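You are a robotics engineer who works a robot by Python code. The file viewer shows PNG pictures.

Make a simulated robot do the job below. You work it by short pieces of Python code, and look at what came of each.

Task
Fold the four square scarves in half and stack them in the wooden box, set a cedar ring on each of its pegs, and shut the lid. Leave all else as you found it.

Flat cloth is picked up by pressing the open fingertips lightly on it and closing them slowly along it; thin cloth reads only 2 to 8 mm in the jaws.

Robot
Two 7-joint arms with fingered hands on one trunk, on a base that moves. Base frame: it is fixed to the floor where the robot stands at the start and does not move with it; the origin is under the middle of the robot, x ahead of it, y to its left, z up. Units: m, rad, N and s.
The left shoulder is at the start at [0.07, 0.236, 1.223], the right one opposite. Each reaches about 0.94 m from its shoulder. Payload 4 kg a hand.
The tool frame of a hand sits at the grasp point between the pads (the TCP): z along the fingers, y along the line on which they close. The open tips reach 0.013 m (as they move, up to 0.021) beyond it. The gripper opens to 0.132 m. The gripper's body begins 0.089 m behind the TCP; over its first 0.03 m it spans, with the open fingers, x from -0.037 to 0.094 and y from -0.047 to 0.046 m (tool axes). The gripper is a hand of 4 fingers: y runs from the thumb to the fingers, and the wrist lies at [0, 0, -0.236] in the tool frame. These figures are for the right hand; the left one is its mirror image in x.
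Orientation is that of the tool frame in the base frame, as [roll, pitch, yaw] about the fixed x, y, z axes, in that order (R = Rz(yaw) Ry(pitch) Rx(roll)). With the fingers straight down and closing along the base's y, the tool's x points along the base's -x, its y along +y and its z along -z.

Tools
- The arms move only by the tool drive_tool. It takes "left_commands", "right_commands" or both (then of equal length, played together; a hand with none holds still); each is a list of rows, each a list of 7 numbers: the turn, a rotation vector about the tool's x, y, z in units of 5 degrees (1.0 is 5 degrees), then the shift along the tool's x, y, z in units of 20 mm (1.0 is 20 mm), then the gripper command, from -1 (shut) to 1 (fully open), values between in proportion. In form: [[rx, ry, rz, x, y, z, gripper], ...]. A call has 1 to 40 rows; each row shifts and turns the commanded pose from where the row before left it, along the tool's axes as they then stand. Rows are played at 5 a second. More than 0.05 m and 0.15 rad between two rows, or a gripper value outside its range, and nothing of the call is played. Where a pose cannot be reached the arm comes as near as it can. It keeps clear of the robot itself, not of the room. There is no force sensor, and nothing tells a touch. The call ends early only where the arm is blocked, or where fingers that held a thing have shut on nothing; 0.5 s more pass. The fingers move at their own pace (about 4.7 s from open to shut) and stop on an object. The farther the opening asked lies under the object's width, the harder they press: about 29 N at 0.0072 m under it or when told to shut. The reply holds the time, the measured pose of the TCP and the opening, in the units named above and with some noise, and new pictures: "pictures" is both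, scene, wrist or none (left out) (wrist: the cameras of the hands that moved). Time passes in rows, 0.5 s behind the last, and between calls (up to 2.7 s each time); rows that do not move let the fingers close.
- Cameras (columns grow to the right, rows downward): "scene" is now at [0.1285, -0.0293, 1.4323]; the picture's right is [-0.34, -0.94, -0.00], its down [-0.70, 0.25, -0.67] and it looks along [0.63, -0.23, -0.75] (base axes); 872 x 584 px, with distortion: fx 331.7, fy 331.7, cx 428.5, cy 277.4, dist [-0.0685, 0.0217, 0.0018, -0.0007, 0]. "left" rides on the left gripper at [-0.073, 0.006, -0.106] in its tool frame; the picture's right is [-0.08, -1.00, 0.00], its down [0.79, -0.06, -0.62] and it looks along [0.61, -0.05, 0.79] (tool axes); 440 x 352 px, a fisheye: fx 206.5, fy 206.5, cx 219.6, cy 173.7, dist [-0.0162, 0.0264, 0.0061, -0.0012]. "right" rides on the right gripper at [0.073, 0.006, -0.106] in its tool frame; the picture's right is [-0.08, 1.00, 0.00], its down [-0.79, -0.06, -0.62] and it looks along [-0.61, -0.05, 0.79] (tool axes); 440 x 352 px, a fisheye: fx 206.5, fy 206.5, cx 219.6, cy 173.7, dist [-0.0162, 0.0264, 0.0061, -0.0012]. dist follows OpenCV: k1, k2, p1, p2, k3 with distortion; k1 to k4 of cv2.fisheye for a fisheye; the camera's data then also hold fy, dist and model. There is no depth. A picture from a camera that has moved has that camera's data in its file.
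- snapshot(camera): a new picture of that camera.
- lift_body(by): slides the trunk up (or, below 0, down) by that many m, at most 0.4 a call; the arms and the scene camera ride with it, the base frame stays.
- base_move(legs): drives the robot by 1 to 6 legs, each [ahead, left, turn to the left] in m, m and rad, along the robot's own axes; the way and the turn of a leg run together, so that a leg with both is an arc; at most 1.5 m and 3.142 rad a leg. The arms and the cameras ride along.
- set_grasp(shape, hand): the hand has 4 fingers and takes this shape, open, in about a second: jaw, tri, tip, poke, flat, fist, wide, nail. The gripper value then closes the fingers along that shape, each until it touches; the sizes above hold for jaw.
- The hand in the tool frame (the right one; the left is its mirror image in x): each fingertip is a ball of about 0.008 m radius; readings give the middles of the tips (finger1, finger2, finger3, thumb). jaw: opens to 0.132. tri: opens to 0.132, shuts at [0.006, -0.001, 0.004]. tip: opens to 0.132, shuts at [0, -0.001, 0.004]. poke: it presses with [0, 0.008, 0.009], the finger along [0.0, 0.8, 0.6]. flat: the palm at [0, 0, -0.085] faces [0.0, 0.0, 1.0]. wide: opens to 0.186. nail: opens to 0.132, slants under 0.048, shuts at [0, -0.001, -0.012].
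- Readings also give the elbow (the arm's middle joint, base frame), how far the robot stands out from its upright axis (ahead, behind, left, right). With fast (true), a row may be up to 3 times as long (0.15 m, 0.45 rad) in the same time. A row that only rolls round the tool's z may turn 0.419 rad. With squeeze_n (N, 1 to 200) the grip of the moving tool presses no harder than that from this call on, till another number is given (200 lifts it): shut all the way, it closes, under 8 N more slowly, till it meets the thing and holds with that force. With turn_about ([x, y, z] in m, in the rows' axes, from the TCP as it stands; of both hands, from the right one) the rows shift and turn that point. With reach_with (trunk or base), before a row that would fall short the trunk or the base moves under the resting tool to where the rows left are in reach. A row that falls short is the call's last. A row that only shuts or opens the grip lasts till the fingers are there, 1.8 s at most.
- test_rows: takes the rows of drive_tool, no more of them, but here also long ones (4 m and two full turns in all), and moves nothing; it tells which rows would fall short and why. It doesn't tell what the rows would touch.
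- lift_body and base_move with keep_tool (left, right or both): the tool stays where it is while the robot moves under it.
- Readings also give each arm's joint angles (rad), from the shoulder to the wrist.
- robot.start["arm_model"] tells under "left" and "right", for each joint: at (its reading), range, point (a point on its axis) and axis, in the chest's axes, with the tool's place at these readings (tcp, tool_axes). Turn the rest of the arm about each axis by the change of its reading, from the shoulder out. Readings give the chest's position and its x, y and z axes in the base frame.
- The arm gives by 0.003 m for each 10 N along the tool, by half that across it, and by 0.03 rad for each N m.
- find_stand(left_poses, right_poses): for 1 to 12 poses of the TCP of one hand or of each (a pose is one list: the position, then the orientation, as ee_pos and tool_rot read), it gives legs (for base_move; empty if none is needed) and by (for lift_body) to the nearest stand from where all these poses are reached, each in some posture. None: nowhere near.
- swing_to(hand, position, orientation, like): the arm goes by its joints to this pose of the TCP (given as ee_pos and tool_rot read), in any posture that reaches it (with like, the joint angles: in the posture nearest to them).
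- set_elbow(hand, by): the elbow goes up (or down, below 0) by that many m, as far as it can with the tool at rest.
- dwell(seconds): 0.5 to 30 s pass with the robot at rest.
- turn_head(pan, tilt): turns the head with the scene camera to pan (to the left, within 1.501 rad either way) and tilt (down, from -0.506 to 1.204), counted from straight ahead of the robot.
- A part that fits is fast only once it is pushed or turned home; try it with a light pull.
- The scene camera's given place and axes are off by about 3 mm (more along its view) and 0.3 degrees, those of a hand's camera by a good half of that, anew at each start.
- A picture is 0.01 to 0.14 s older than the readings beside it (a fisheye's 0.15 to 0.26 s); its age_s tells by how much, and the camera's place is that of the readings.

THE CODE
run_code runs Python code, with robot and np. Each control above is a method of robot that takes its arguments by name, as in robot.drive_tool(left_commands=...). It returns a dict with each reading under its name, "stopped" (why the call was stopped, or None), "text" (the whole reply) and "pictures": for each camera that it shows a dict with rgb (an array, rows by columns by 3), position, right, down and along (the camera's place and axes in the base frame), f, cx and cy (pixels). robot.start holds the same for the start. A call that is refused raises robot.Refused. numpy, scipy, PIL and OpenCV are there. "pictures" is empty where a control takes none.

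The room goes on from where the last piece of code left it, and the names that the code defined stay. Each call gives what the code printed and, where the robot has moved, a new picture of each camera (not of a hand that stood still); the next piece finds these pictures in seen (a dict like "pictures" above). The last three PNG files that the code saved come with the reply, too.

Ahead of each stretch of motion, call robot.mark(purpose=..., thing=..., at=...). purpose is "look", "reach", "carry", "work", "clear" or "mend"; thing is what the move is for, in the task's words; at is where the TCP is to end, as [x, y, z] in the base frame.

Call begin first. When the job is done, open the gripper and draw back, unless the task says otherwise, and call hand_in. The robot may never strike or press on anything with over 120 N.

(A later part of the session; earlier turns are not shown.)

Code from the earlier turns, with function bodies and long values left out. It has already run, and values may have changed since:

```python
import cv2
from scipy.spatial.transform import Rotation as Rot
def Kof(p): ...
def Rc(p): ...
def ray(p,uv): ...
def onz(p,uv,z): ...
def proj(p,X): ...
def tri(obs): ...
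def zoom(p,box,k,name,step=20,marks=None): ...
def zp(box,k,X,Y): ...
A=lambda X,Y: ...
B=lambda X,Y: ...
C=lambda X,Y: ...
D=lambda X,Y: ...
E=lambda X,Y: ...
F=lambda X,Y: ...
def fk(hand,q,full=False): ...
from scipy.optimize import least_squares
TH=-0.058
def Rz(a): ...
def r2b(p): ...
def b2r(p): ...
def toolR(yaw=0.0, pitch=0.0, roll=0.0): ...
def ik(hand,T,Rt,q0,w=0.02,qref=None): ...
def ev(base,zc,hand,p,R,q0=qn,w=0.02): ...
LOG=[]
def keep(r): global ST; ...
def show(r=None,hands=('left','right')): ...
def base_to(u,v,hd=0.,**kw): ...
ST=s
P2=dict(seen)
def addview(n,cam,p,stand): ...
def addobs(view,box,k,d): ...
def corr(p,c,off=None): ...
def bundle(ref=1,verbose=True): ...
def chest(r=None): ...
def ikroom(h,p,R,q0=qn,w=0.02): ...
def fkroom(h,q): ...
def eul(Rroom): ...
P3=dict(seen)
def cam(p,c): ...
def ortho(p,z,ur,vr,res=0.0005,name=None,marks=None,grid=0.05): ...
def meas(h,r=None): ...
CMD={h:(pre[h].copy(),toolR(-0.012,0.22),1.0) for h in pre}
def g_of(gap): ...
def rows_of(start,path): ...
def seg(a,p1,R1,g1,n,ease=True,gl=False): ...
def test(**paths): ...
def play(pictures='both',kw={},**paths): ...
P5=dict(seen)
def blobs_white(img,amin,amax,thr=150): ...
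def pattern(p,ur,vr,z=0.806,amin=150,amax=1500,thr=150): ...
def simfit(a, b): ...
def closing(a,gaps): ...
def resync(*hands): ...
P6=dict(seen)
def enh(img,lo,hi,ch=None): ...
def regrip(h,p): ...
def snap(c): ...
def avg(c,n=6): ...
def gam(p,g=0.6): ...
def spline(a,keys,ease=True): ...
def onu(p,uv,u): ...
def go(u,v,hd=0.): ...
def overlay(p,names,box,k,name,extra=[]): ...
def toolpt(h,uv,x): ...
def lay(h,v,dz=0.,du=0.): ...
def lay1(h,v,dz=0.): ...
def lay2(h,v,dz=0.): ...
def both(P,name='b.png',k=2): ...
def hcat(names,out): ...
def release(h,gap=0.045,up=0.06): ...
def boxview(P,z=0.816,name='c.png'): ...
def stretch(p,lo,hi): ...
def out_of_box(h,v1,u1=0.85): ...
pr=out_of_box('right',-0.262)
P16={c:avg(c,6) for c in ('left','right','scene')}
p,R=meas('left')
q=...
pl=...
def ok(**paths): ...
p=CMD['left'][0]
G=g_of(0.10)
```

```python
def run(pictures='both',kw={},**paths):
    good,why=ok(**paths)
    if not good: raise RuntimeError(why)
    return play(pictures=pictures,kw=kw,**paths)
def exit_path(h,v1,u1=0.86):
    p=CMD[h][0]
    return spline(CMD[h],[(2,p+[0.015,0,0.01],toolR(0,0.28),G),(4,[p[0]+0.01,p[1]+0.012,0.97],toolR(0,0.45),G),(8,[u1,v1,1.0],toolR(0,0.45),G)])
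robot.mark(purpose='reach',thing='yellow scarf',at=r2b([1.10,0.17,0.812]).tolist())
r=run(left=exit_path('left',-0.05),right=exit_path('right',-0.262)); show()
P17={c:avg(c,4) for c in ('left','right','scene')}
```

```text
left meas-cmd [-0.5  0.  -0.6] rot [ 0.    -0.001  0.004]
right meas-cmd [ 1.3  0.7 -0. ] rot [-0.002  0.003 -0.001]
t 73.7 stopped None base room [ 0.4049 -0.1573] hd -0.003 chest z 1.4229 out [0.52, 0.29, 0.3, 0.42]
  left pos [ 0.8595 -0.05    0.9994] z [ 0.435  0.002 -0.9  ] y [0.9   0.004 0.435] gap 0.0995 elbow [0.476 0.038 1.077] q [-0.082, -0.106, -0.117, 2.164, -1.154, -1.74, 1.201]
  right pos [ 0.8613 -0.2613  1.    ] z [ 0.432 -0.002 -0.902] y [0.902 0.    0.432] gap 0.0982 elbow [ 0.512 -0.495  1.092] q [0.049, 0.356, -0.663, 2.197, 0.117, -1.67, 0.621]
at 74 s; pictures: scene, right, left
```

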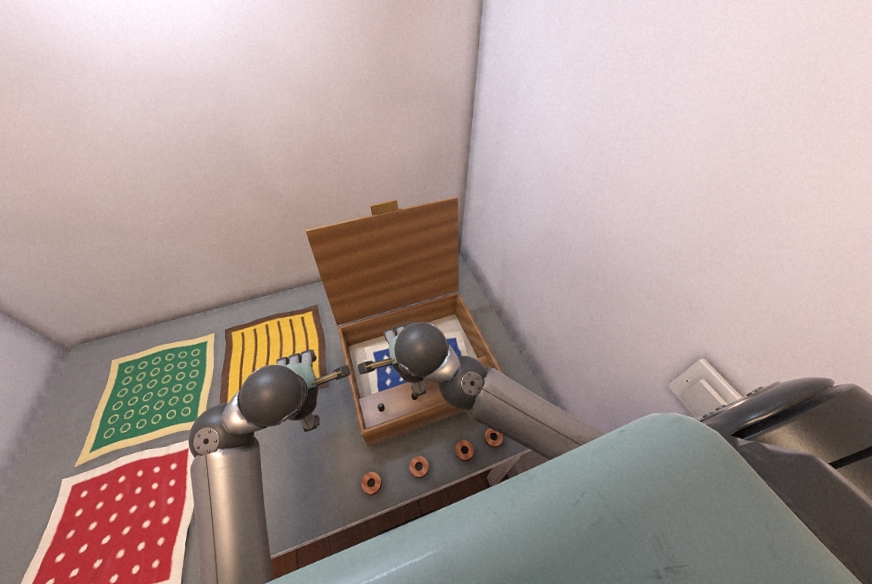

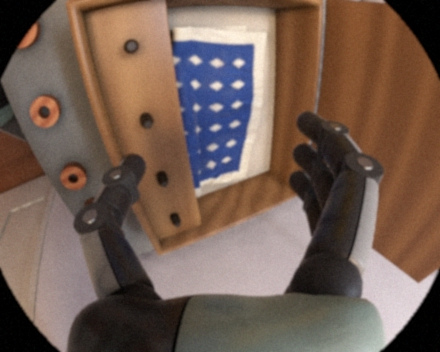

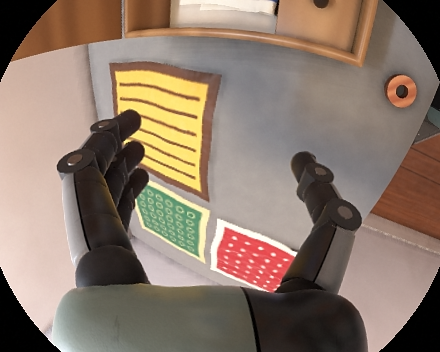

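```python
def onv(p,uv,v):
    d=b2r(ray(p,uv)[0]); o=b2r(p['position']); return o+d*(v-o[1])/d[1]
p2=cam(P2['scene'],'scene'); print('switch',[onv(p2,uv,-0.61).round(3) for uv in ((754,317),(791,287),(853,325),(797,356))])
print(b2r(tri([(p2,(754,317)),(cam(P16['scene'],'scene'),(668,387))])[0]),b2r(tri([(p2,(791,287)),(cam(P16['scene'],'scene'),(702,358))])[0]))
def follow(h,q0,start,path,st=None,lam=0.0,Wj=np.ones(7),sub=2):
    c,Cx=chest(st); q=np.array(q0,float); out=[]; t0,R0=fk(h,q)
    off=t0-Cx.T@(r2b(start[0])-c); Roff=(Cx.T@Rz(TH)@start[1]).T@R0
    for (p,R,g) in path:
        T=Cx.T@(r2b(p)-c)+off; Rt=Cx.T@Rz(TH)@R@Roff
        for it in range(8):
            t,Rq,pts,axs=fk(h,q,True); J=np.r_[np.cross(axs,t-pts).T,axs.T]*Wj
            e=np.r_[T-t,Rot.from_matrix(Rt@Rq.T).as_rotvec()]
            q=q+Wj*(J.T@np.linalg.solve(J@J.T+1e-6*np.eye(6),e))*(0.4 if it<4 else 1)
        out.append((q.copy(),b2r(c+Cx@fk(h,q,True)[2][3])))
    return out
L={l['t']:l for l in LOG}; print(list(L))
for h,v in (('left',-0.188),('right',-0.399)):
    st=L[60.5]; a=(np.array([1.04,v,0.945]),toolR(0,0.5),-1)
    pa=spline(a,[(3,[1.038,v,0.922],toolR(0,0.5),-1),(3,[1.015,v,0.897],toolR(0,0.44),-1),(4,[0.975,v,0.868],toolR(0,0.28),-1),(5,[0.936,v,0.842],toolR(0,0.04),-1)])
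    o=follow(h,st[h+'_joint angles'],a,pa,st); print(h,o[-1][0].round(2),L[64.8][h+'_joint angles'])
    st=L[64.8]; a=pa[-1]; pb=seg(a,a[0]+[0.002,0,0.06],toolR(0,0.08),1,8); o=follow(h,st[h+'_joint angles'],a,pb,st); print(h,o[-1][0].round(2),L[68.8][h+'_joint angles'])
    st=L[70.2]; a=(*meas(h,st),1); p=a[0]; pc=spline(a,[(2,p+[0.015,0,0.01],toolR(0,0.28),G),(4,[p[0]+0.01,p[1]+0.012,0.97],toolR(0,0.45),G),(8,[0.86,v+0.137,1.0],toolR(0,0.45),G)])
    o=follow(h,st[h+'_joint angles'],a,pc,st); print(h,o[-1][0].round(2),L[73.7][h+'_joint angles'])
```

```text
switch [array([ 0.594, -0.61 ,  1.153]), array([ 0.595, -0.61 ,  1.238]), array([ 0.514, -0.61 ,  1.243]), array([ 0.513, -0.61 ,  1.148])]
[ 0.5922 -0.598   1.1619] [ 0.5956 -0.6088  1.2386]
[2.5, 5.5, 10.6, 16.0, 19.7, 21.9, 23.9, 26.1, 29.3, 34.1, 40.5, 42.2, 44.6, 50.1, 53.9, 56.9, 60.5, 64.8, 68.8, 70.2, 73.7]
left [ 0.36 -0.18 -0.52  1.16 -0.01 -1.53  0.56] [0.393, -0.161, -0.485, 1.133, -0.398, -1.51, 0.906]
left [ 0.36 -0.18 -0.45  1.33 -0.43 -1.66  0.9 ] [0.501, -0.211, -0.312, 1.122, -1.279, -1.627, 1.651]
left [-0.08 -0.19 -0.05  2.16 -1.29 -1.77  1.23] [-0.082, -0.106, -0.117, 2.164, -1.154, -1.74, 1.201]
right [ 0.18  0.   -0.    1.46  0.04 -1.6  -0.04] [0.175, 0.0, 0.003, 1.468, 0.037, -1.597, -0.038]
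right [ 0.17  0.   -0.    1.65  0.04 -1.73 -0.04] [0.164, 0.005, 0.0, 1.644, 0.035, -1.728, -0.04]
right [ 0.04  0.36 -0.66  2.21  0.11 -1.67  0.63] [0.049, 0.356, -0.663, 2.197, 0.117, -1.67, 0.621]
at 74 s; pictures: none, as the robot has not moved
```

```python
robot.mark(purpose='reach',thing='yellow scarf',at=r2b([1.10,0.17,0.812]).tolist())
go(0.57,0.07); show()
P18={c:avg(c,4) for c in ('left','right','scene')}
ortho(cam(P18['scene'],'scene'),0.805,(0.92,1.28),(-0.12,0.26),0.0004,'t3.png')
ortho(cam(P18['left'],'left'),0.803,(0.92,1.28),(0.07,0.26),0.0004,'t1.png')
ortho(cam(P18['right'],'right'),0.803,(0.92,1.28),(-0.12,0.07),0.0004,'t2.png')
hcat(['t1.png','t2.png','t3.png'],'c.png')
```

```text
t 76.1 stopped None base room [0.5665 0.0674] hd 0.000 chest z 1.4228 out [0.52, 0.29, 0.3, 0.41]
  left pos [1.0238 0.1782 0.9996] z [ 0.435  0.003 -0.901] y [0.901 0.006 0.435] gap 0.0995 elbow [0.64  0.263 1.077] q [-0.082, -0.108, -0.115, 2.166, -1.154, -1.742, 1.199]
  right pos [ 1.0263 -0.0336  0.9999] z [ 0.432  0.001 -0.902] y [0.902 0.002 0.432] gap 0.0982 elbow [ 0.678 -0.269  1.092] q [0.047, 0.354, -0.661, 2.197, 0.119, -1.67, 0.618]
at 76 s; pictures: scene, right, left, c.png
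```

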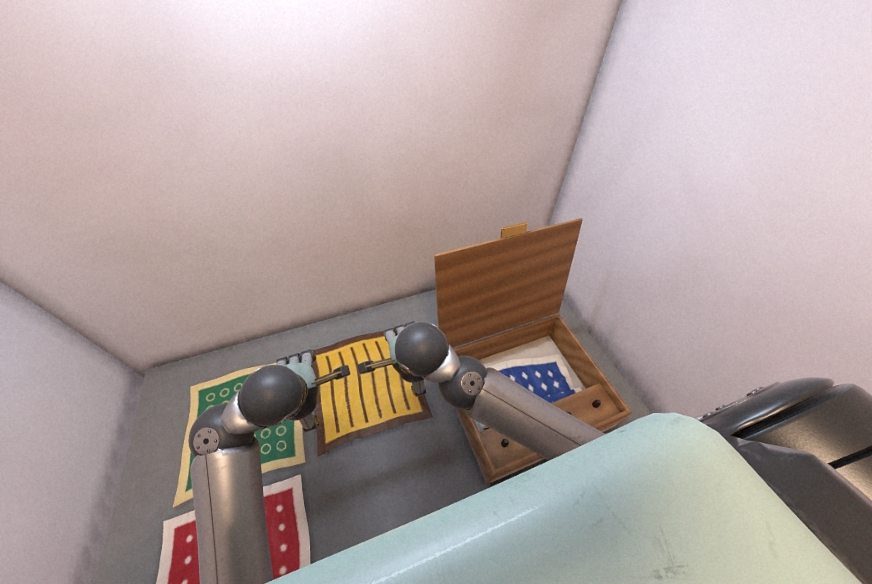

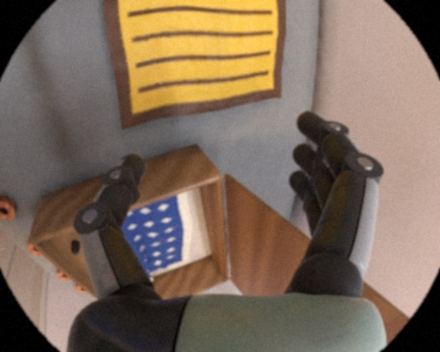

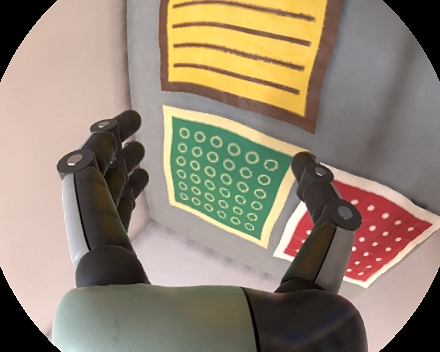

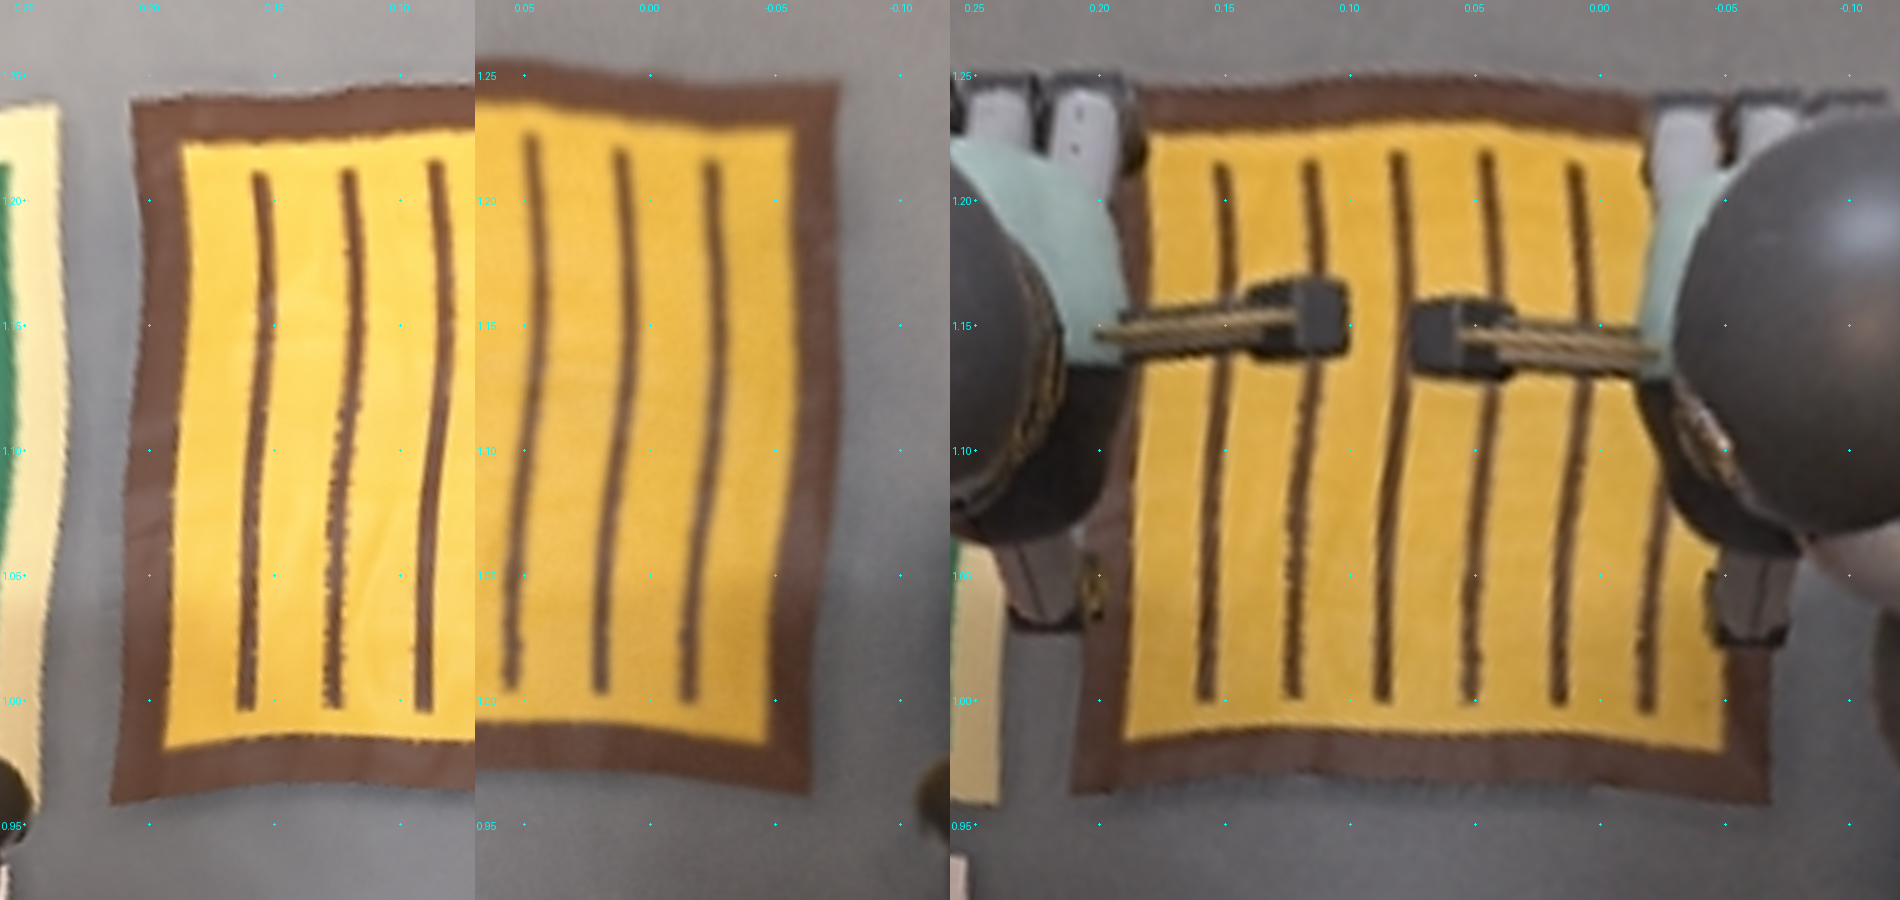

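```python
def predict(**paths):
    for h,pa in paths.items():
        o=follow(h,ST[h+'_joint angles'],CMD[h],pa); Q=np.array([x[0] for x in o]); E_=np.array([x[1] for x in o])
        print(h,'end q',Q[-1].round(2),'min j2 %.2f'%Q[:,1].min(),'min j6 %.2f'%Q[:,5].min(),'j5 %.2f..%.2f'%(Q[:,4].min(),Q[:,4].max()),'elbow v %.3f..%.3f'%(E_[:,1].min(),E_[:,1].max()),'z min %.3f'%E_[:,2].min())
def down_to(h,p,yaw,G):
    p=np.array(p,float)
    return spline(CMD[h],[(8,p+[-0.004,0,0.06],toolR(yaw,0.06),G),(3,p+[0,0,0.015],toolR(yaw,0.006),G),(3,p,None,G)])
G=g_of(0.10)
pl=down_to('left',[1.104,0.1735,0.8105],-0.025,G); pr=down_to('right',[1.108,-0.035,0.8145],-0.025,G)
predict(left=pl,right=pr)
r=run(left=pl,right=pr); show(); print(r['left_fingertips'],r['right_fingertips'])
```

```text
left end q [ 0.38  0.02 -0.26  1.13 -0.87 -1.43  1.08] min j2 -0.18 min j6 -1.78 j5 -1.13..-0.87 elbow v 0.244..0.304 z min 1.079
right end q [ 0.28 -0.08 -0.28  1.23  0.08 -1.52  0.24] min j2 -0.08 min j6 -1.71 j5 0.08..0.13 elbow v -0.233..-0.127 z min 1.081
left meas-cmd [-0.2  0.7  0.5] rot [ 0.005 -0.001  0.006]
right meas-cmd [ 0.2 -0.1  0.5] rot [-0.002 -0.001 -0.004]
t 79.4 stopped None base room [0.5664 0.0673] hd 0.000 chest z 1.4227 out [0.61, 0.29, 0.29, 0.3]
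  left pos [1.1038 0.1742 0.811 ] z [ 0.007  0.005 -1.   ] y [ 1.    -0.019  0.007] gap 0.1002 elbow [0.787 0.297 1.108] q [0.358, 0.002, -0.243, 1.154, -0.794, -1.461, 1.0]
  right pos [ 1.1082 -0.0351  0.815 ] z [ 0.007 -0.002 -1.   ] y [ 1.    -0.029  0.007] gap 0.0983 elbow [ 0.76  -0.13   1.099] q [0.274, -0.08, -0.276, 1.246, 0.08, -1.522, 0.236]
[[-0.0231, 0.0578, 0.0053], [-0.0001, 0.0589, 0.0052], [0.0231, 0.0578, 0.0067], [0.0, -0.0602, 0.0039]] [[0.0232, 0.0584, 0.0051], [0.0005, 0.0571, 0.005], [-0.0224, 0.0581, 0.0047], [0.0002, -0.0593, 0.0045]]
at 79 s; pictures: scene, right, left
```

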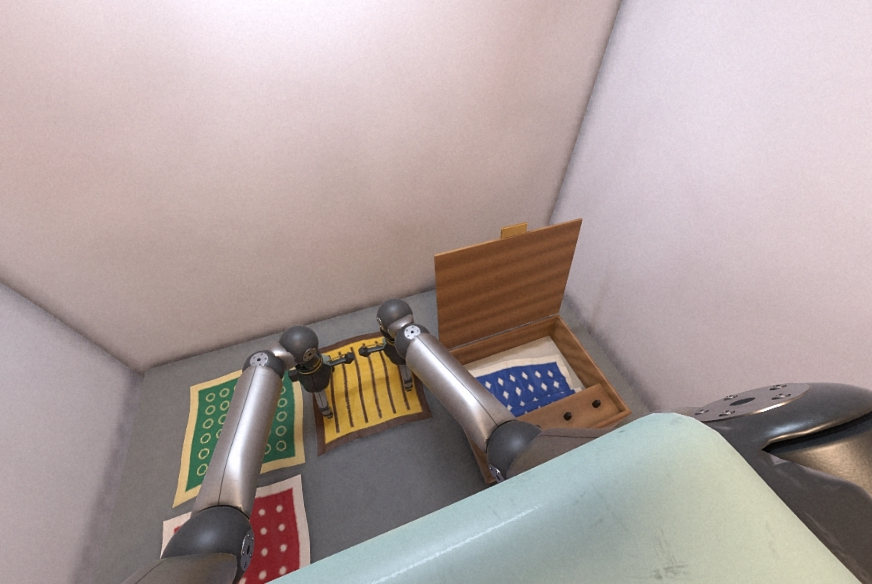

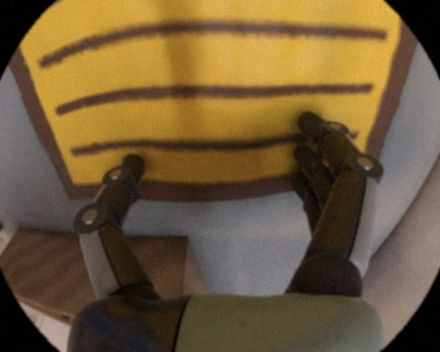

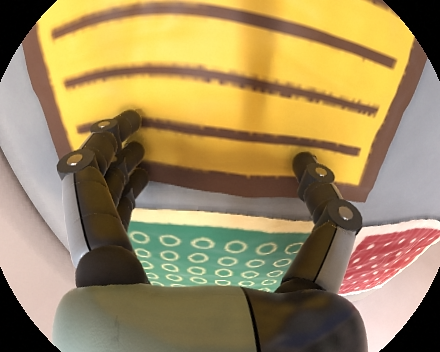

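```python
REF=cam(P3['scene'],'scene'); REF2=cam(P2['scene'],'scene')
def height(h,p,tcp,ctr,ref=REF,dz=0.011):
    """align the hand camera's top view with the clean scene view; gives the cloth's depth under the TCP and the shift"""
    p=cam(p,h); sg=1 if h=='left' else -1
    vr=sorted((tcp[1]-sg*0.03,tcp[1]-sg*0.085)); ur=(ctr-0.15,ctr+0.15); z=tcp[2]-dz; res=0.0005
    a=ortho(p,z,ur,vr,res).astype(np.float32).mean(2); best=[]
    big=ortho(ref,0.805,(ur[0]-.02,ur[1]+.02),(vr[0]-.02,vr[1]+.02),res).astype(np.float32).mean(2)
    hp=lambda g: cv2.GaussianBlur(g,(0,0),3)-cv2.GaussianBlur(g,(0,0),14)
    a=hp(a); big=hp(big); W=np.array([[1,0,40],[0,1,40]],np.float32)
    m=cv2.matchTemplate(big,a,cv2.TM_CCOEFF_NORMED); y,x=np.unravel_index(m.argmax(),m.shape); W[0,2]=x;W[1,2]=y
    cc,W=cv2.findTransformECC(a,big,W,cv2.MOTION_AFFINE,(3,200,1e-6),None,1)
    sc=W[1,1]; H=p['position'][2]-z; c=np.array([a.shape[1]/2,a.shape[0]/2,1]); d=(W@c-40-c[:2])*res
    return dict(cc=round(cc,2),depth=round(float(tcp[2]-(p['position'][2]-H*sc)),4),du=round(float(d[1]),4),dv=round(float(d[0]),4))
P19={c:avg(c,4) for c in ('left','right')}
for h in ('left','right'):
    print(h,'blue hover',height(h,P5[h],meas(h,L[19.7])[0],0.796,REF2,0.032),'blue pressed',height(h,P6[h],meas(h,L[26.1])[0],0.796,REF2),'now',height(h,P19[h],meas(h)[0],1.102))
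```

```text
left blue hover {'cc': 0.96, 'depth': 0.0321, 'du': -0.0049, 'dv': 0.0028} blue pressed {'cc': 0.95, 'depth': 0.0091, 'du': -0.0047, 'dv': 0.0028} now {'cc': 0.77, 'depth': 0.0071, 'du': -0.0048, 'dv': 0.0041}
right blue hover {'cc': 0.91, 'depth': 0.0326, 'du': 0.0008, 'dv': 0.0002} blue pressed {'cc': 0.88, 'depth': 0.0138, 'du': -0.0011, 'dv': -0.0012} now {'cc': 0.94, 'depth': 0.01, 'du': -0.0001, 'dv': 0.0002}
at 79 s; pictures: none, as the robot has not moved
```

```python
robot.mark(purpose='work',thing='yellow scarf',at=r2b([1.104,0.1735,0.810]).tolist())
def pinch(h,dz=-0.0007):
    a=seg(CMD[h],CMD[h][0]+[0,0,dz],None,-1,1); return a+closing(a[-1],[0]*2)
r=play(left=pinch('left'),right=pinch('right')); show(); print(r['left_fingertips'],r['right_fingertips'])
P20={c:avg(c,4) for c in ('left','right','scene')}; both(P20)
```

```text
left meas-cmd [0.9 0.5 2. ] rot [-0.    -0.008  0.008]
right meas-cmd [-2.1  0.4  2.6] rot [-0.002  0.012 -0.003]
t 85.3 stopped None base room [0.5664 0.0673] hd 0.000 chest z 1.4224 out [0.6, 0.29, 0.29, 0.3]
  left pos [1.1049 0.174  0.8118] z [ 0.014 -0.    -1.   ] y [ 1.    -0.017  0.014] gap 0.0405 elbow [0.788 0.298 1.108] q [0.36, 0.003, -0.243, 1.152, -0.792, -1.452, 0.998]
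  right pos [ 1.1059 -0.0346  0.8164] z [-0.006 -0.002 -1.   ] y [ 1.    -0.028 -0.006] gap 0.0 elbow [ 0.762 -0.129  1.099] q [0.281, -0.084, -0.272, 1.239, 0.079, -1.536, 0.234]
[[-0.0229, 0.0062, 0.0048], [0.0001, 0.007, 0.0048], [0.0235, 0.0175, 0.0048], [-0.0003, -0.0483, 0.0027]] [[0.0227, 0.0058, 0.001], [-0.0003, 0.0028, 0.0055], [-0.0226, -0.0114, -0.0009], [0.0002, -0.0143, 0.0038]]
at 85 s; pictures: scene, right, left, b.png
```

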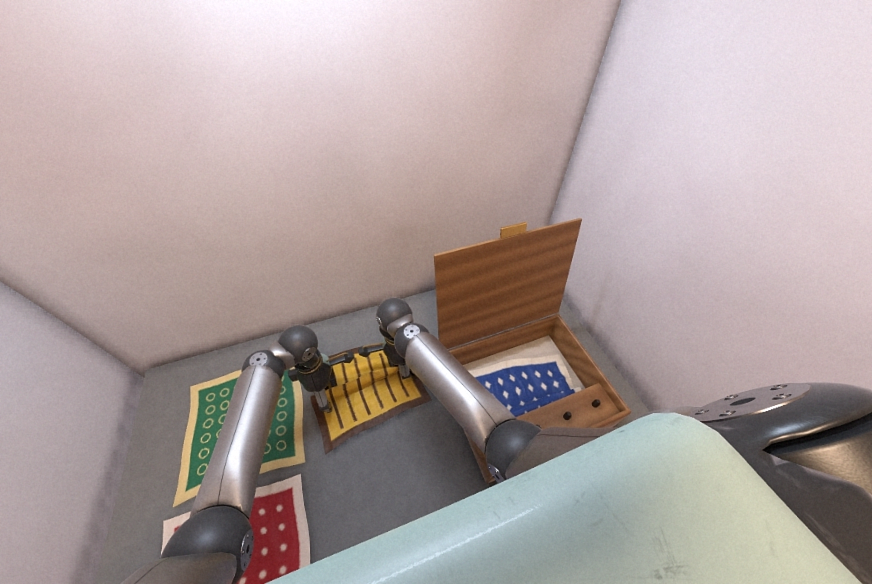

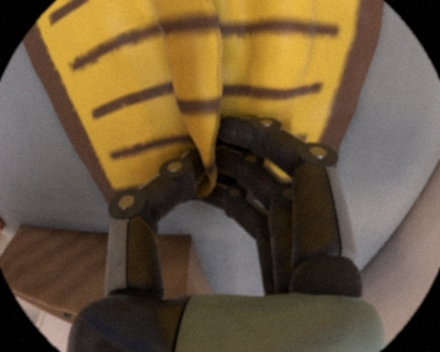

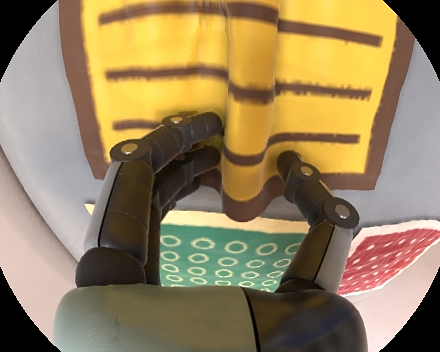

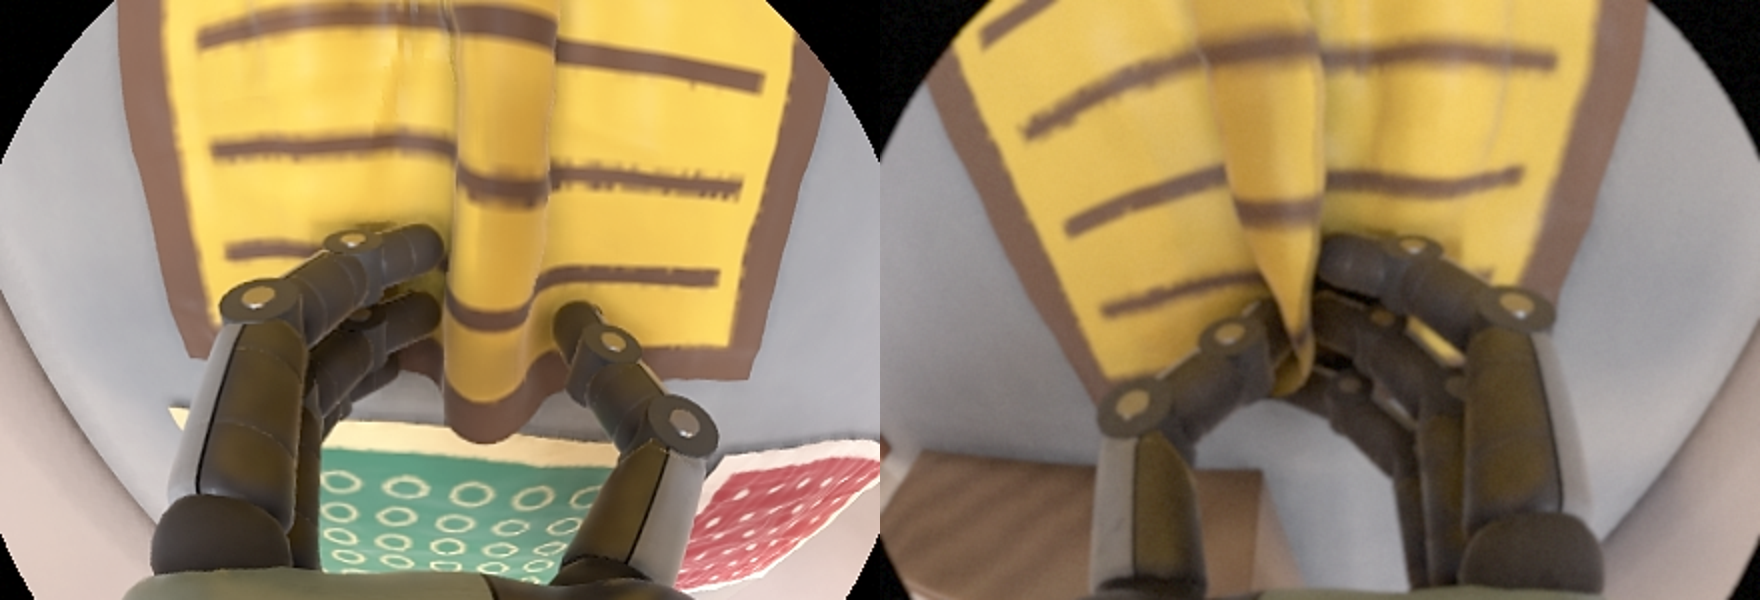

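```python
pl=seg(CMD['left'],CMD['left'][0]+[0,0,0.002],toolR(-0.025,0.0),-1,2); pl+=closing(pl[-1],[0]*2)
r=play(left=pl); show(); print(r['left_fingertips'],r['right_fingertips'])
P21={c:avg(c,4) for c in ('left','right','scene')}; both(P21)
def handview(P,ur,vr,name='c.png',res=0.0004):
    vm=(vr[0]+vr[1])/2
    ortho(gam(cam(P['left'],'left'),.8),meas('left')[0][2]-0.009,ur,(vm,vr[1]),res,'t1.png',grid=0.02)
    ortho(gam(cam(P['right'],'right'),.8),meas('right')[0][2]-0.012,ur,(vr[0],vm),res,'t2.png',grid=0.02)
    hcat(['t1.png','t2.png'],name)
handview(P21,(0.95,1.26),(-0.12,0.26))
```

```text
left meas-cmd [-0.8 -0.1 -0.5] rot [ 0.002 -0.006  0.008]
t 87.3 stopped None base room [0.5665 0.0672] hd 0.000 chest z 1.4225 out [0.59, 0.29, 0.29, 0.3]
  left pos [1.1032 0.1734 0.8113] z [ 0.006  0.002 -1.   ] y [ 1.    -0.017  0.006] gap 0.0083 elbow [0.788 0.297 1.109] q [0.36, 0.0, -0.239, 1.148, -0.794, -1.459, 1.0]
  right pos [ 1.106  -0.0345  0.8162] z [-0.002 -0.002 -1.   ] y [ 1.    -0.028 -0.002] gap 0.0001 elbow [ 0.761 -0.129  1.099] q [0.278, -0.082, -0.276, 1.243, 0.08, -1.532, 0.234]
[[-0.0234, -0.0109, -0.0015], [-0.0001, -0.0033, 0.0028], [0.0239, -0.0142, -0.0022], [0.0005, -0.0199, 0.0003]] [[0.0226, 0.0035, -0.0002], [-0.0004, 0.0021, 0.005], [-0.0231, -0.0136, -0.002], [0.0, -0.013, 0.0044]]
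at 87 s; pictures: scene, left, b.png, c.png
```

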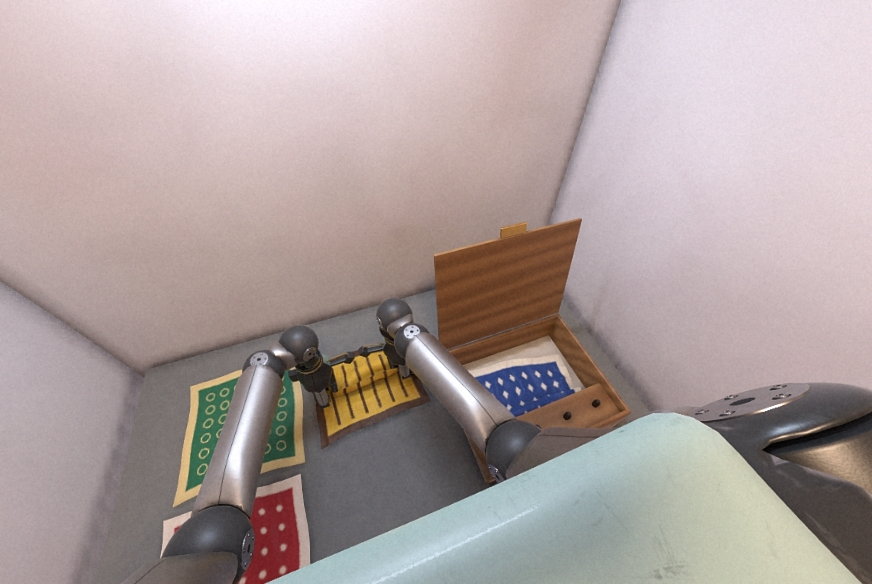

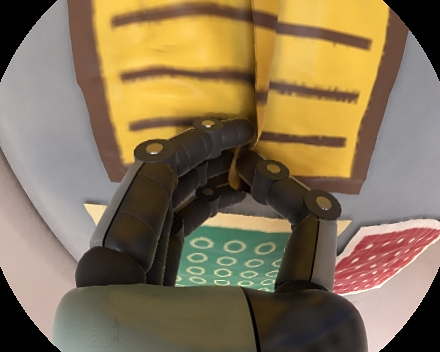

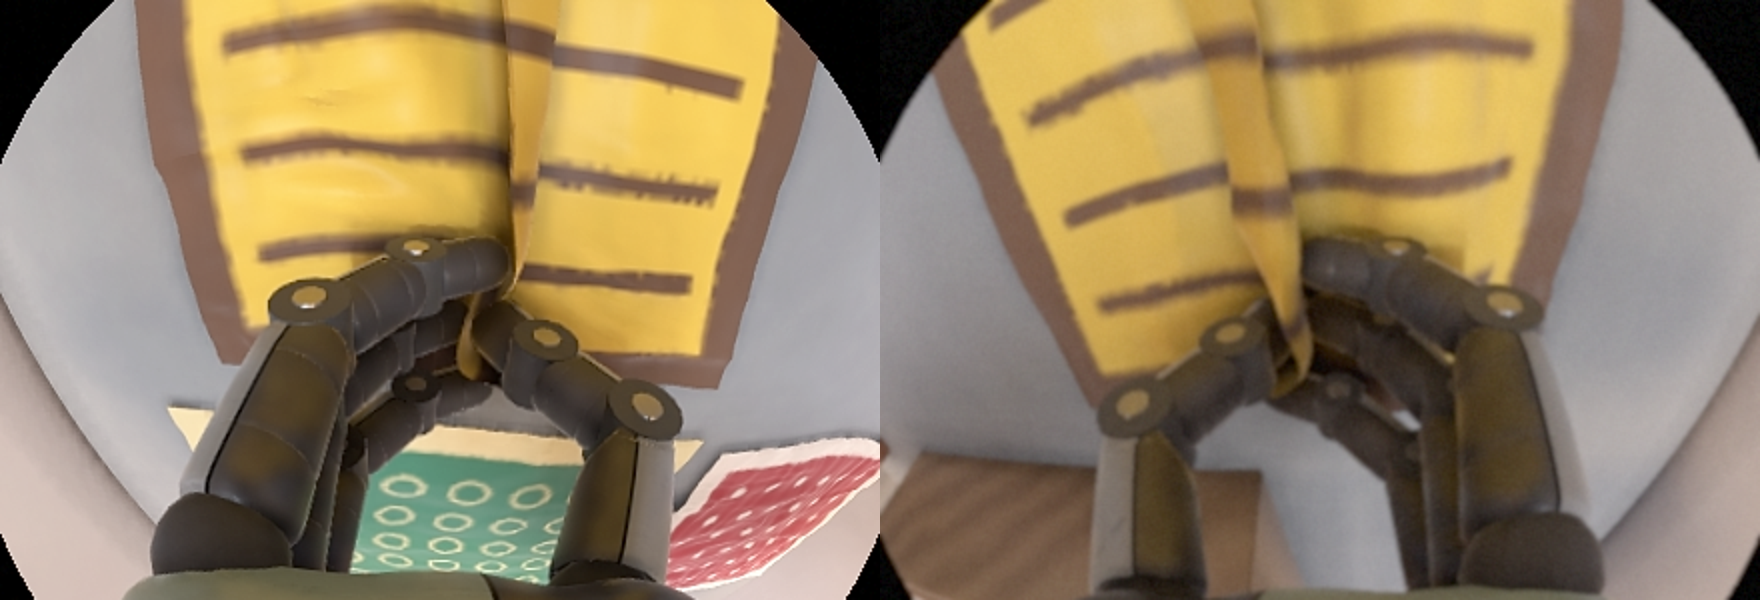

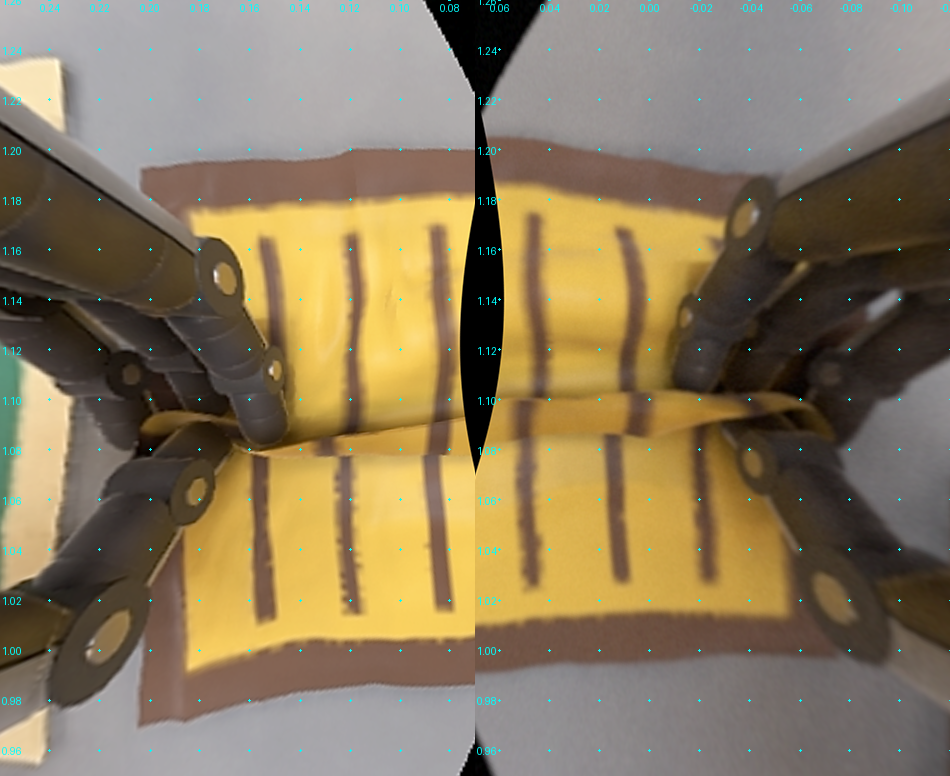

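```python
def lift_path(h,u1,v1,z1=1.055,pit=0.33):
    p=CMD[h][0]; yaw=np.arctan2(CMD[h][1][1,1],CMD[h][1][0,1])
    return spline(CMD[h],[(4,p+[0,0,0.04],toolR(yaw,0.03),-1),(5,[p[0]+0.3*(u1-p[0]),p[1]+0.4*(v1-p[1]),0.95],toolR(yaw/2,0.16),-1),(6,[u1,v1,z1],toolR(0,pit),-1)])
def lay_path(a,v,dz=0.,du=0.):
    return spline(a,[(6,[0.99,v+0.008,max(1.05,a[0][2]-0.005)],toolR(0,0.42),-1),(5,[1.035,v,0.995+dz],toolR(0,0.5),-1),(4,[1.042,v,0.948+dz],None,-1),(2,[1.04,v,0.928+dz],toolR(0,0.5),-1),(3,[1.017,v,0.902+dz],toolR(0,0.44),-1),(4,[0.977+du/2,v,0.872+dz],toolR(0,0.28),-1),(5,[0.936+du,v,0.842+dz],toolR(0,0.04),-1)])
def leave_path(a,v1,u1=0.95,gap=0.045,G2=None):
    p=a[0]; G=g_of(gap); G2=G if G2 is None else G2
    b=closing(a,[gap]); return b+spline(b[-1],[(5,p+[0.004,0,0.04],toolR(0,0.12),G),(4,[p[0]+0.01,p[1]+0.004,0.945],toolR(0,0.26),G),(5,[u1,v1,0.99],toolR(0,0.3),G2)])
pl=lift_path('left',1.11,0.1735); pr=lift_path('right',1.112,-0.036); predict(left=pl,right=pr); print(ok(left=pl,right=pr))
def whatif(q0s,starts,base,paths):
    st={'chest position':(r2b([base[0],base[1],0])+[0.004,0,1.423]).tolist(),'chest axes':Rz(TH+base[2]).T.tolist()}
    for h in paths:
        o=follow(h,q0s[h],starts[h],paths[h],st); Q=np.array([x[0] for x in o]); E_=np.array([x[1] for x in o])
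        print(' ',h,'end q',Q[-1].round(2),'min j2 %.2f'%Q[:,1].min(),'min j6 %.2f'%Q[:,5].min(),'j5 %.2f..%.2f'%(Q[:,4].min(),Q[:,4].max()),'elbow v %.3f..%.3f'%(E_[:,1].min(),E_[:,1].max()),'min j4 %.2f'%Q[:,3].min())
q0s={h:follow(h,ST[h+'_joint angles'],CMD[h],pa)[-1][0] for h,pa in (('left',pl),('right',pr))}
for base in ((0.40,-0.16,0),(0.40,-0.21,0),(0.37,-0.21,0),(0.40,-0.23,0)):
    d=np.array([base[0]-0.5665,base[1]-0.0673,0]); starts={'left':(pl[-1][0]+d,pl[-1][1],-1),'right':(pr[-1][0]+d,pr[-1][1],-1)}
    paths={h:lay_path(starts[h],v) for h,v in (('left',-0.192),('right',-0.402))}
    for h in paths: paths[h]+=leave_path(paths[h][-1],paths[h][-1][0][1]+0.03)
    print(base); whatif(q0s,starts,base,paths)
```

```text
left end q [ 0.23 -0.32  0.04  1.93 -0.95 -1.97  0.85] min j2 -0.32 min j6 -1.97 j5 -0.95..-0.81 elbow v 0.197..0.296 z min 1.099
right end q [ 0.27  0.06 -0.42  1.98  0.09 -1.91  0.34] min j2 -0.08 min j6 -1.91 j5 0.08..0.10 elbow v -0.172..-0.129 z min 1.092
(True, 'every row is in reach')
(0.4, -0.16, 0)
  left end q [ 0.34 -0.22 -0.27  1.58 -1.12 -1.8   1.4 ] min j2 -0.30 min j6 -1.95 j5 -1.12..-0.59 elbow v -0.026..0.079 min j4 0.98
  right end q [ 0.13  0.04 -0.1   1.92  0.1  -1.76  0.01] min j2 -0.02 min j6 -1.89 j5 0.06..0.10 elbow v -0.407..-0.386 min j4 1.46
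(0.4, -0.21, 0)
  left end q [ 0.28 -0.23 -0.13  1.67 -1.15 -1.83  1.27] min j2 -0.30 min j6 -1.95 j5 -1.15..-0.61 elbow v -0.077..0.064 min j4 1.10
  right end q [ 0.16  0.05 -0.24  1.9   0.07 -1.76  0.18] min j2 -0.01 min j6 -1.89 j5 0.05..0.09 elbow v -0.457..-0.436 min j4 1.45
(0.37, -0.21, 0)
  left end q [ 0.37 -0.19 -0.15  1.57 -1.11 -1.77  1.28] min j2 -0.29 min j6 -1.94 j5 -1.11..-0.56 elbow v -0.074..0.050 min j4 0.96
  right end q [ 0.23  0.03 -0.22  1.8   0.07 -1.73  0.16] min j2 -0.02 min j6 -1.88 j5 0.04..0.09 elbow v -0.452..-0.433 min j4 1.33
(0.4, -0.23, 0)
  left end q [ 0.26 -0.23 -0.07  1.71 -1.16 -1.83  1.21] min j2 -0.30 min j6 -1.95 j5 -1.16..-0.62 elbow v -0.097..0.056 min j4 1.14
  right end q [ 0.17  0.05 -0.29  1.89  0.06 -1.76  0.24] min j2 -0.02 min j6 -1.89 j5 0.04..0.09 elbow v -0.476..-0.452 min j4 1.44
at 87 s; pictures: scene
```

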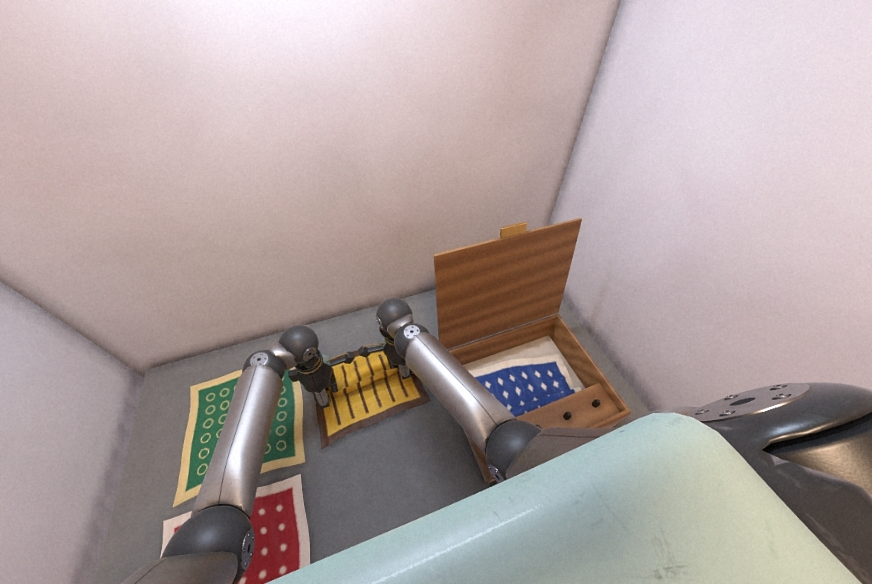

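```python
def selfmotion(h,p,R,q,j5s):
    c,Cx=chest(); T=Cx.T@(r2b(p)-c); Rt=Cx.T@Rz(TH)@R; out=[]
    for j5 in j5s:
        qr=np.array(q,float); qr[4]=j5
        def f(x):
            t,Rq=fk(h,x); return np.r_[(t-T)*10,Rot.from_matrix(Rq@Rt.T).as_rotvec()*2,x[4]-j5]
        q=least_squares(f,qr).x; print(q.round(2),'elbow',fkroom(h,q)[2][3].round(4)); out.append(q)
    return out
Qs=selfmotion('left',*meas('left'),ST['left_joint angles'],(-0.79,-0.5,-0.2,0,0.2,0.4,0.6))
print(); Qs2=selfmotion('left',pl[-1][0],pl[-1][1],q0s['left'],(-0.95,-0.6,-0.3,0,0.2,0.4,0.6))
for q in (Qs[3],Qs[4]):
    q1={'left':follow('left',q,CMD['left'],pl)[-1][0],'right':q0s['right']}
    for base in ((0.40,-0.20,0),):
        d=np.array([base[0]-0.5665,base[1]-0.0673,0]); starts={'left':(pl[-1][0]+d,pl[-1][1],-1)}
        paths={'left':lay_path(starts['left'],-0.192)}; paths['left']+=leave_path(paths['left'][-1],-0.16); whatif(q1,starts,base,paths)
```

```text
[ 0.37  0.   -0.25  1.13 -0.79 -1.45  1.  ] elbow [0.7905 0.2985 1.1102]
[ 0.32 -0.03 -0.23  1.19 -0.5  -1.49  0.72] elbow [0.7731 0.2875 1.1026]
[ 0.29 -0.06 -0.25  1.22 -0.2  -1.51  0.44] elbow [0.7627 0.2783 1.099 ]
[ 0.28 -0.07 -0.27  1.23  0.   -1.51  0.27] elbow [0.7595 0.2721 1.0984]
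[ 0.28 -0.09 -0.29  1.22  0.2  -1.51  0.09] elbow [0.7589 0.2651 1.099 ]
[ 0.28 -0.12 -0.3   1.2   0.4  -1.5  -0.09] elbow [0.7608 0.2567 1.1009]
[ 0.3  -0.15 -0.31  1.17  0.6  -1.48 -0.28] elbow [0.7652 0.2461 1.1045]

[ 0.24 -0.33  0.04  1.92 -0.95 -1.97  0.84] elbow [0.746  0.1959 1.1109]
[ 0.22 -0.18 -0.12  1.95 -0.6  -1.92  0.68] elbow [0.7422 0.2392 1.0974]
[ 0.23 -0.07 -0.25  1.96 -0.3  -1.9   0.53] elbow [0.7449 0.2734 1.093 ]
[ 0.26  0.03 -0.38  1.97  0.   -1.89  0.38] elbow [0.7534 0.3048 1.0943]
[ 0.29  0.09 -0.47  1.96  0.2  -1.9   0.29] elbow [0.7624 0.3241 1.0981]
[ 0.33  0.15 -0.56  1.96  0.4  -1.91  0.19] elbow [0.7739 0.342  1.1043]
[ 0.38  0.21 -0.66  1.95  0.6  -1.92  0.09] elbow [0.7879 0.3585 1.113 ]
  left end q [ 0.28  0.   -0.53  1.75 -0.06 -1.73  0.6 ] min j2 -0.14 min j6 -1.87 j5 -0.08..0.06 elbow v -0.025..0.037 min j4 1.21
  left end q [ 0.31  0.04 -0.61  1.75  0.17 -1.74  0.45] min j2 -0.15 min j6 -1.87 j5 0.12..0.25 elbow v -0.030..0.056 min j4 1.21
at 87 s; pictures: none, as the robot has not moved
```

```python
robot.mark(purpose='work',thing='yellow scarf',at=r2b([1.11,0.1735,1.055]).tolist())
keep(robot.set_elbow(hand='left',by=-0.012)); show(hands=['left']); print(ST['text'][:200]); print((meas('left')[0]-CMD['left'][0])*1000)
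pl=lift_path('left',1.11,0.1735); pr=lift_path('right',1.112,-0.036); predict(left=pl,right=pr)
if ST['left_joint angles'][4]>-0.4:
    r=run(left=pl,right=pr); show(); print(r['left_fingertips'],r['right_fingertips'])
    P22={c:avg(c,4) for c in ('left','right','scene')}; zoom(gam(P22['scene'],.8),(290,270,450,390),7,'a.png')
```

```text
t 88.0 stopped None base room [0.5664 0.0673] hd 0.000 chest z 1.4234 out [0.59, 0.29, 0.3, 0.3]
  left pos [1.1035 0.1735 0.8116] z [ 0.004 -0.    -1.   ] y [ 1.    -0.016  0.004] gap 0.0082 elbow [0.778 0.29  1.105] q [0.326, -0.023, -0.225, 1.183, -0.618, -1.485, 0.82]
t: 88.0
left_ee_pos: [1.1117, 0.1092, 0.8116]
left_tool_rot: [3.138, 0.0, 1.497]
left_finger_gap: 0.0082
left_shape: jaw
left_fingertips: [[-0.0234, -0.0109, -0.0015], [-0.0001, -0.0033, 0.0028], [0.0
[-0.4994 -0.0412 -0.2   ]
left end q [ 0.22 -0.23 -0.07  1.95 -0.72 -1.93  0.74] min j2 -0.23 min j6 -1.93 j5 -0.72..-0.63 elbow v 0.225..0.289 z min 1.095
right end q [ 0.27  0.06 -0.42  1.97  0.09 -1.91  0.34] min j2 -0.08 min j6 -1.91 j5 0.08..0.10 elbow v -0.171..-0.128 z min 1.093
at 88 s; pictures: scene
```

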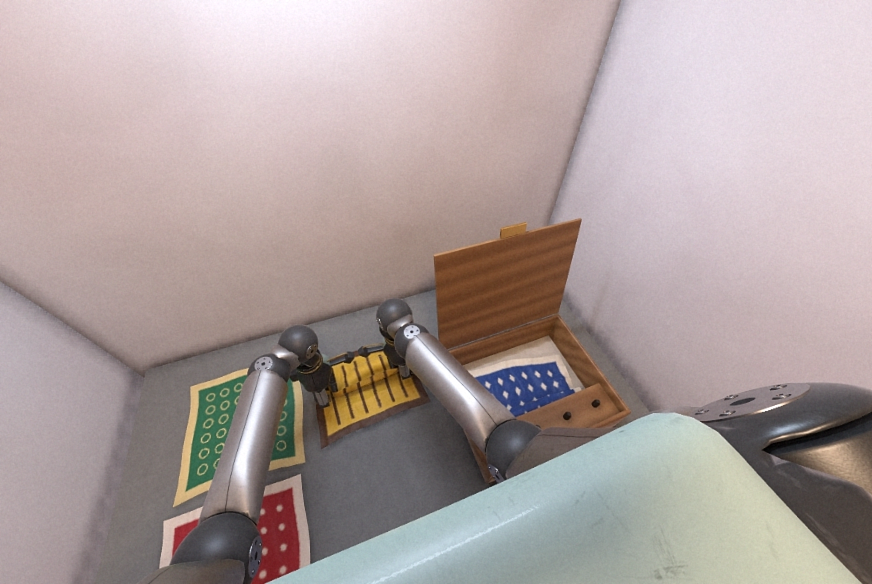

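```python
keep(robot.set_elbow(hand='left',by=-0.05)); show(hands=['left']); print((meas('left')[0]-CMD['left'][0])*1000)
pl=lift_path('left',1.11,0.1735); pr=lift_path('right',1.112,-0.036); predict(left=pl,right=pr)
r=run(left=pl,right=pr); show(); print(r['left_fingertips'],r['right_fingertips'])
P22={c:avg(c,4) for c in ('left','right','scene')}; zoom(gam(P22['scene'],.8),(290,270,450,390),7,'a.png')
```

```text
t 88.9 stopped None base room [0.5664 0.0673] hd 0.000 chest z 1.4229 out [0.59, 0.29, 0.3, 0.3]
  left pos [1.1036 0.1731 0.8115] z [ 0.004 -0.    -1.   ] y [ 1.    -0.017  0.004] gap 0.0082 elbow [0.762 0.277 1.099] q [0.281, -0.058, -0.244, 1.234, -0.223, -1.513, 0.457]
[-0.3764 -0.4347 -0.3   ]
left end q [ 0.23 -0.05 -0.28  1.98 -0.24 -1.89  0.51] min j2 -0.06 min j6 -1.89 j5 -0.24..-0.23 elbow v 0.277..0.280 z min 1.090
right end q [ 0.27  0.06 -0.42  1.98  0.09 -1.91  0.34] min j2 -0.08 min j6 -1.91 j5 0.08..0.10 elbow v -0.172..-0.129 z min 1.092
left meas-cmd [-1.  -0.6 -0.9] rot [-0.002 -0.004  0.   ]
right meas-cmd [0.3 0.6 0.2] rot [ 0.002  0.003 -0.005]
t 92.9 stopped None base room [0.5665 0.0672] hd 0.000 chest z 1.4228 out [0.58, 0.29, 0.3, 0.31]
  left pos [1.109  0.1729 1.0541] z [ 0.327 -0.002 -0.945] y [0.945 0.001 0.327] gap 0.0081 elbow [0.742 0.281 1.091] q [0.222, -0.042, -0.286, 1.988, -0.227, -1.897, 0.496]
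  right pos [ 1.1123 -0.0354  1.0552] z [ 0.321  0.    -0.947] y [ 0.947 -0.005  0.321] gap 0.0 elbow [ 0.757 -0.174  1.096] q [0.271, 0.059, -0.422, 1.976, 0.094, -1.901, 0.34]
[[-0.0229, -0.0126, -0.0012], [0.0001, -0.0018, 0.0038], [0.0239, -0.0142, -0.0022], [0.0008, -0.0194, 0.0003]] [[0.0226, 0.0035, -0.0002], [0.0002, 0.0059, 0.0063], [-0.0231, -0.0136, -0.002], [0.0003, -0.0111, 0.0035]]
at 93 s; pictures: scene, right, left, a.png
```

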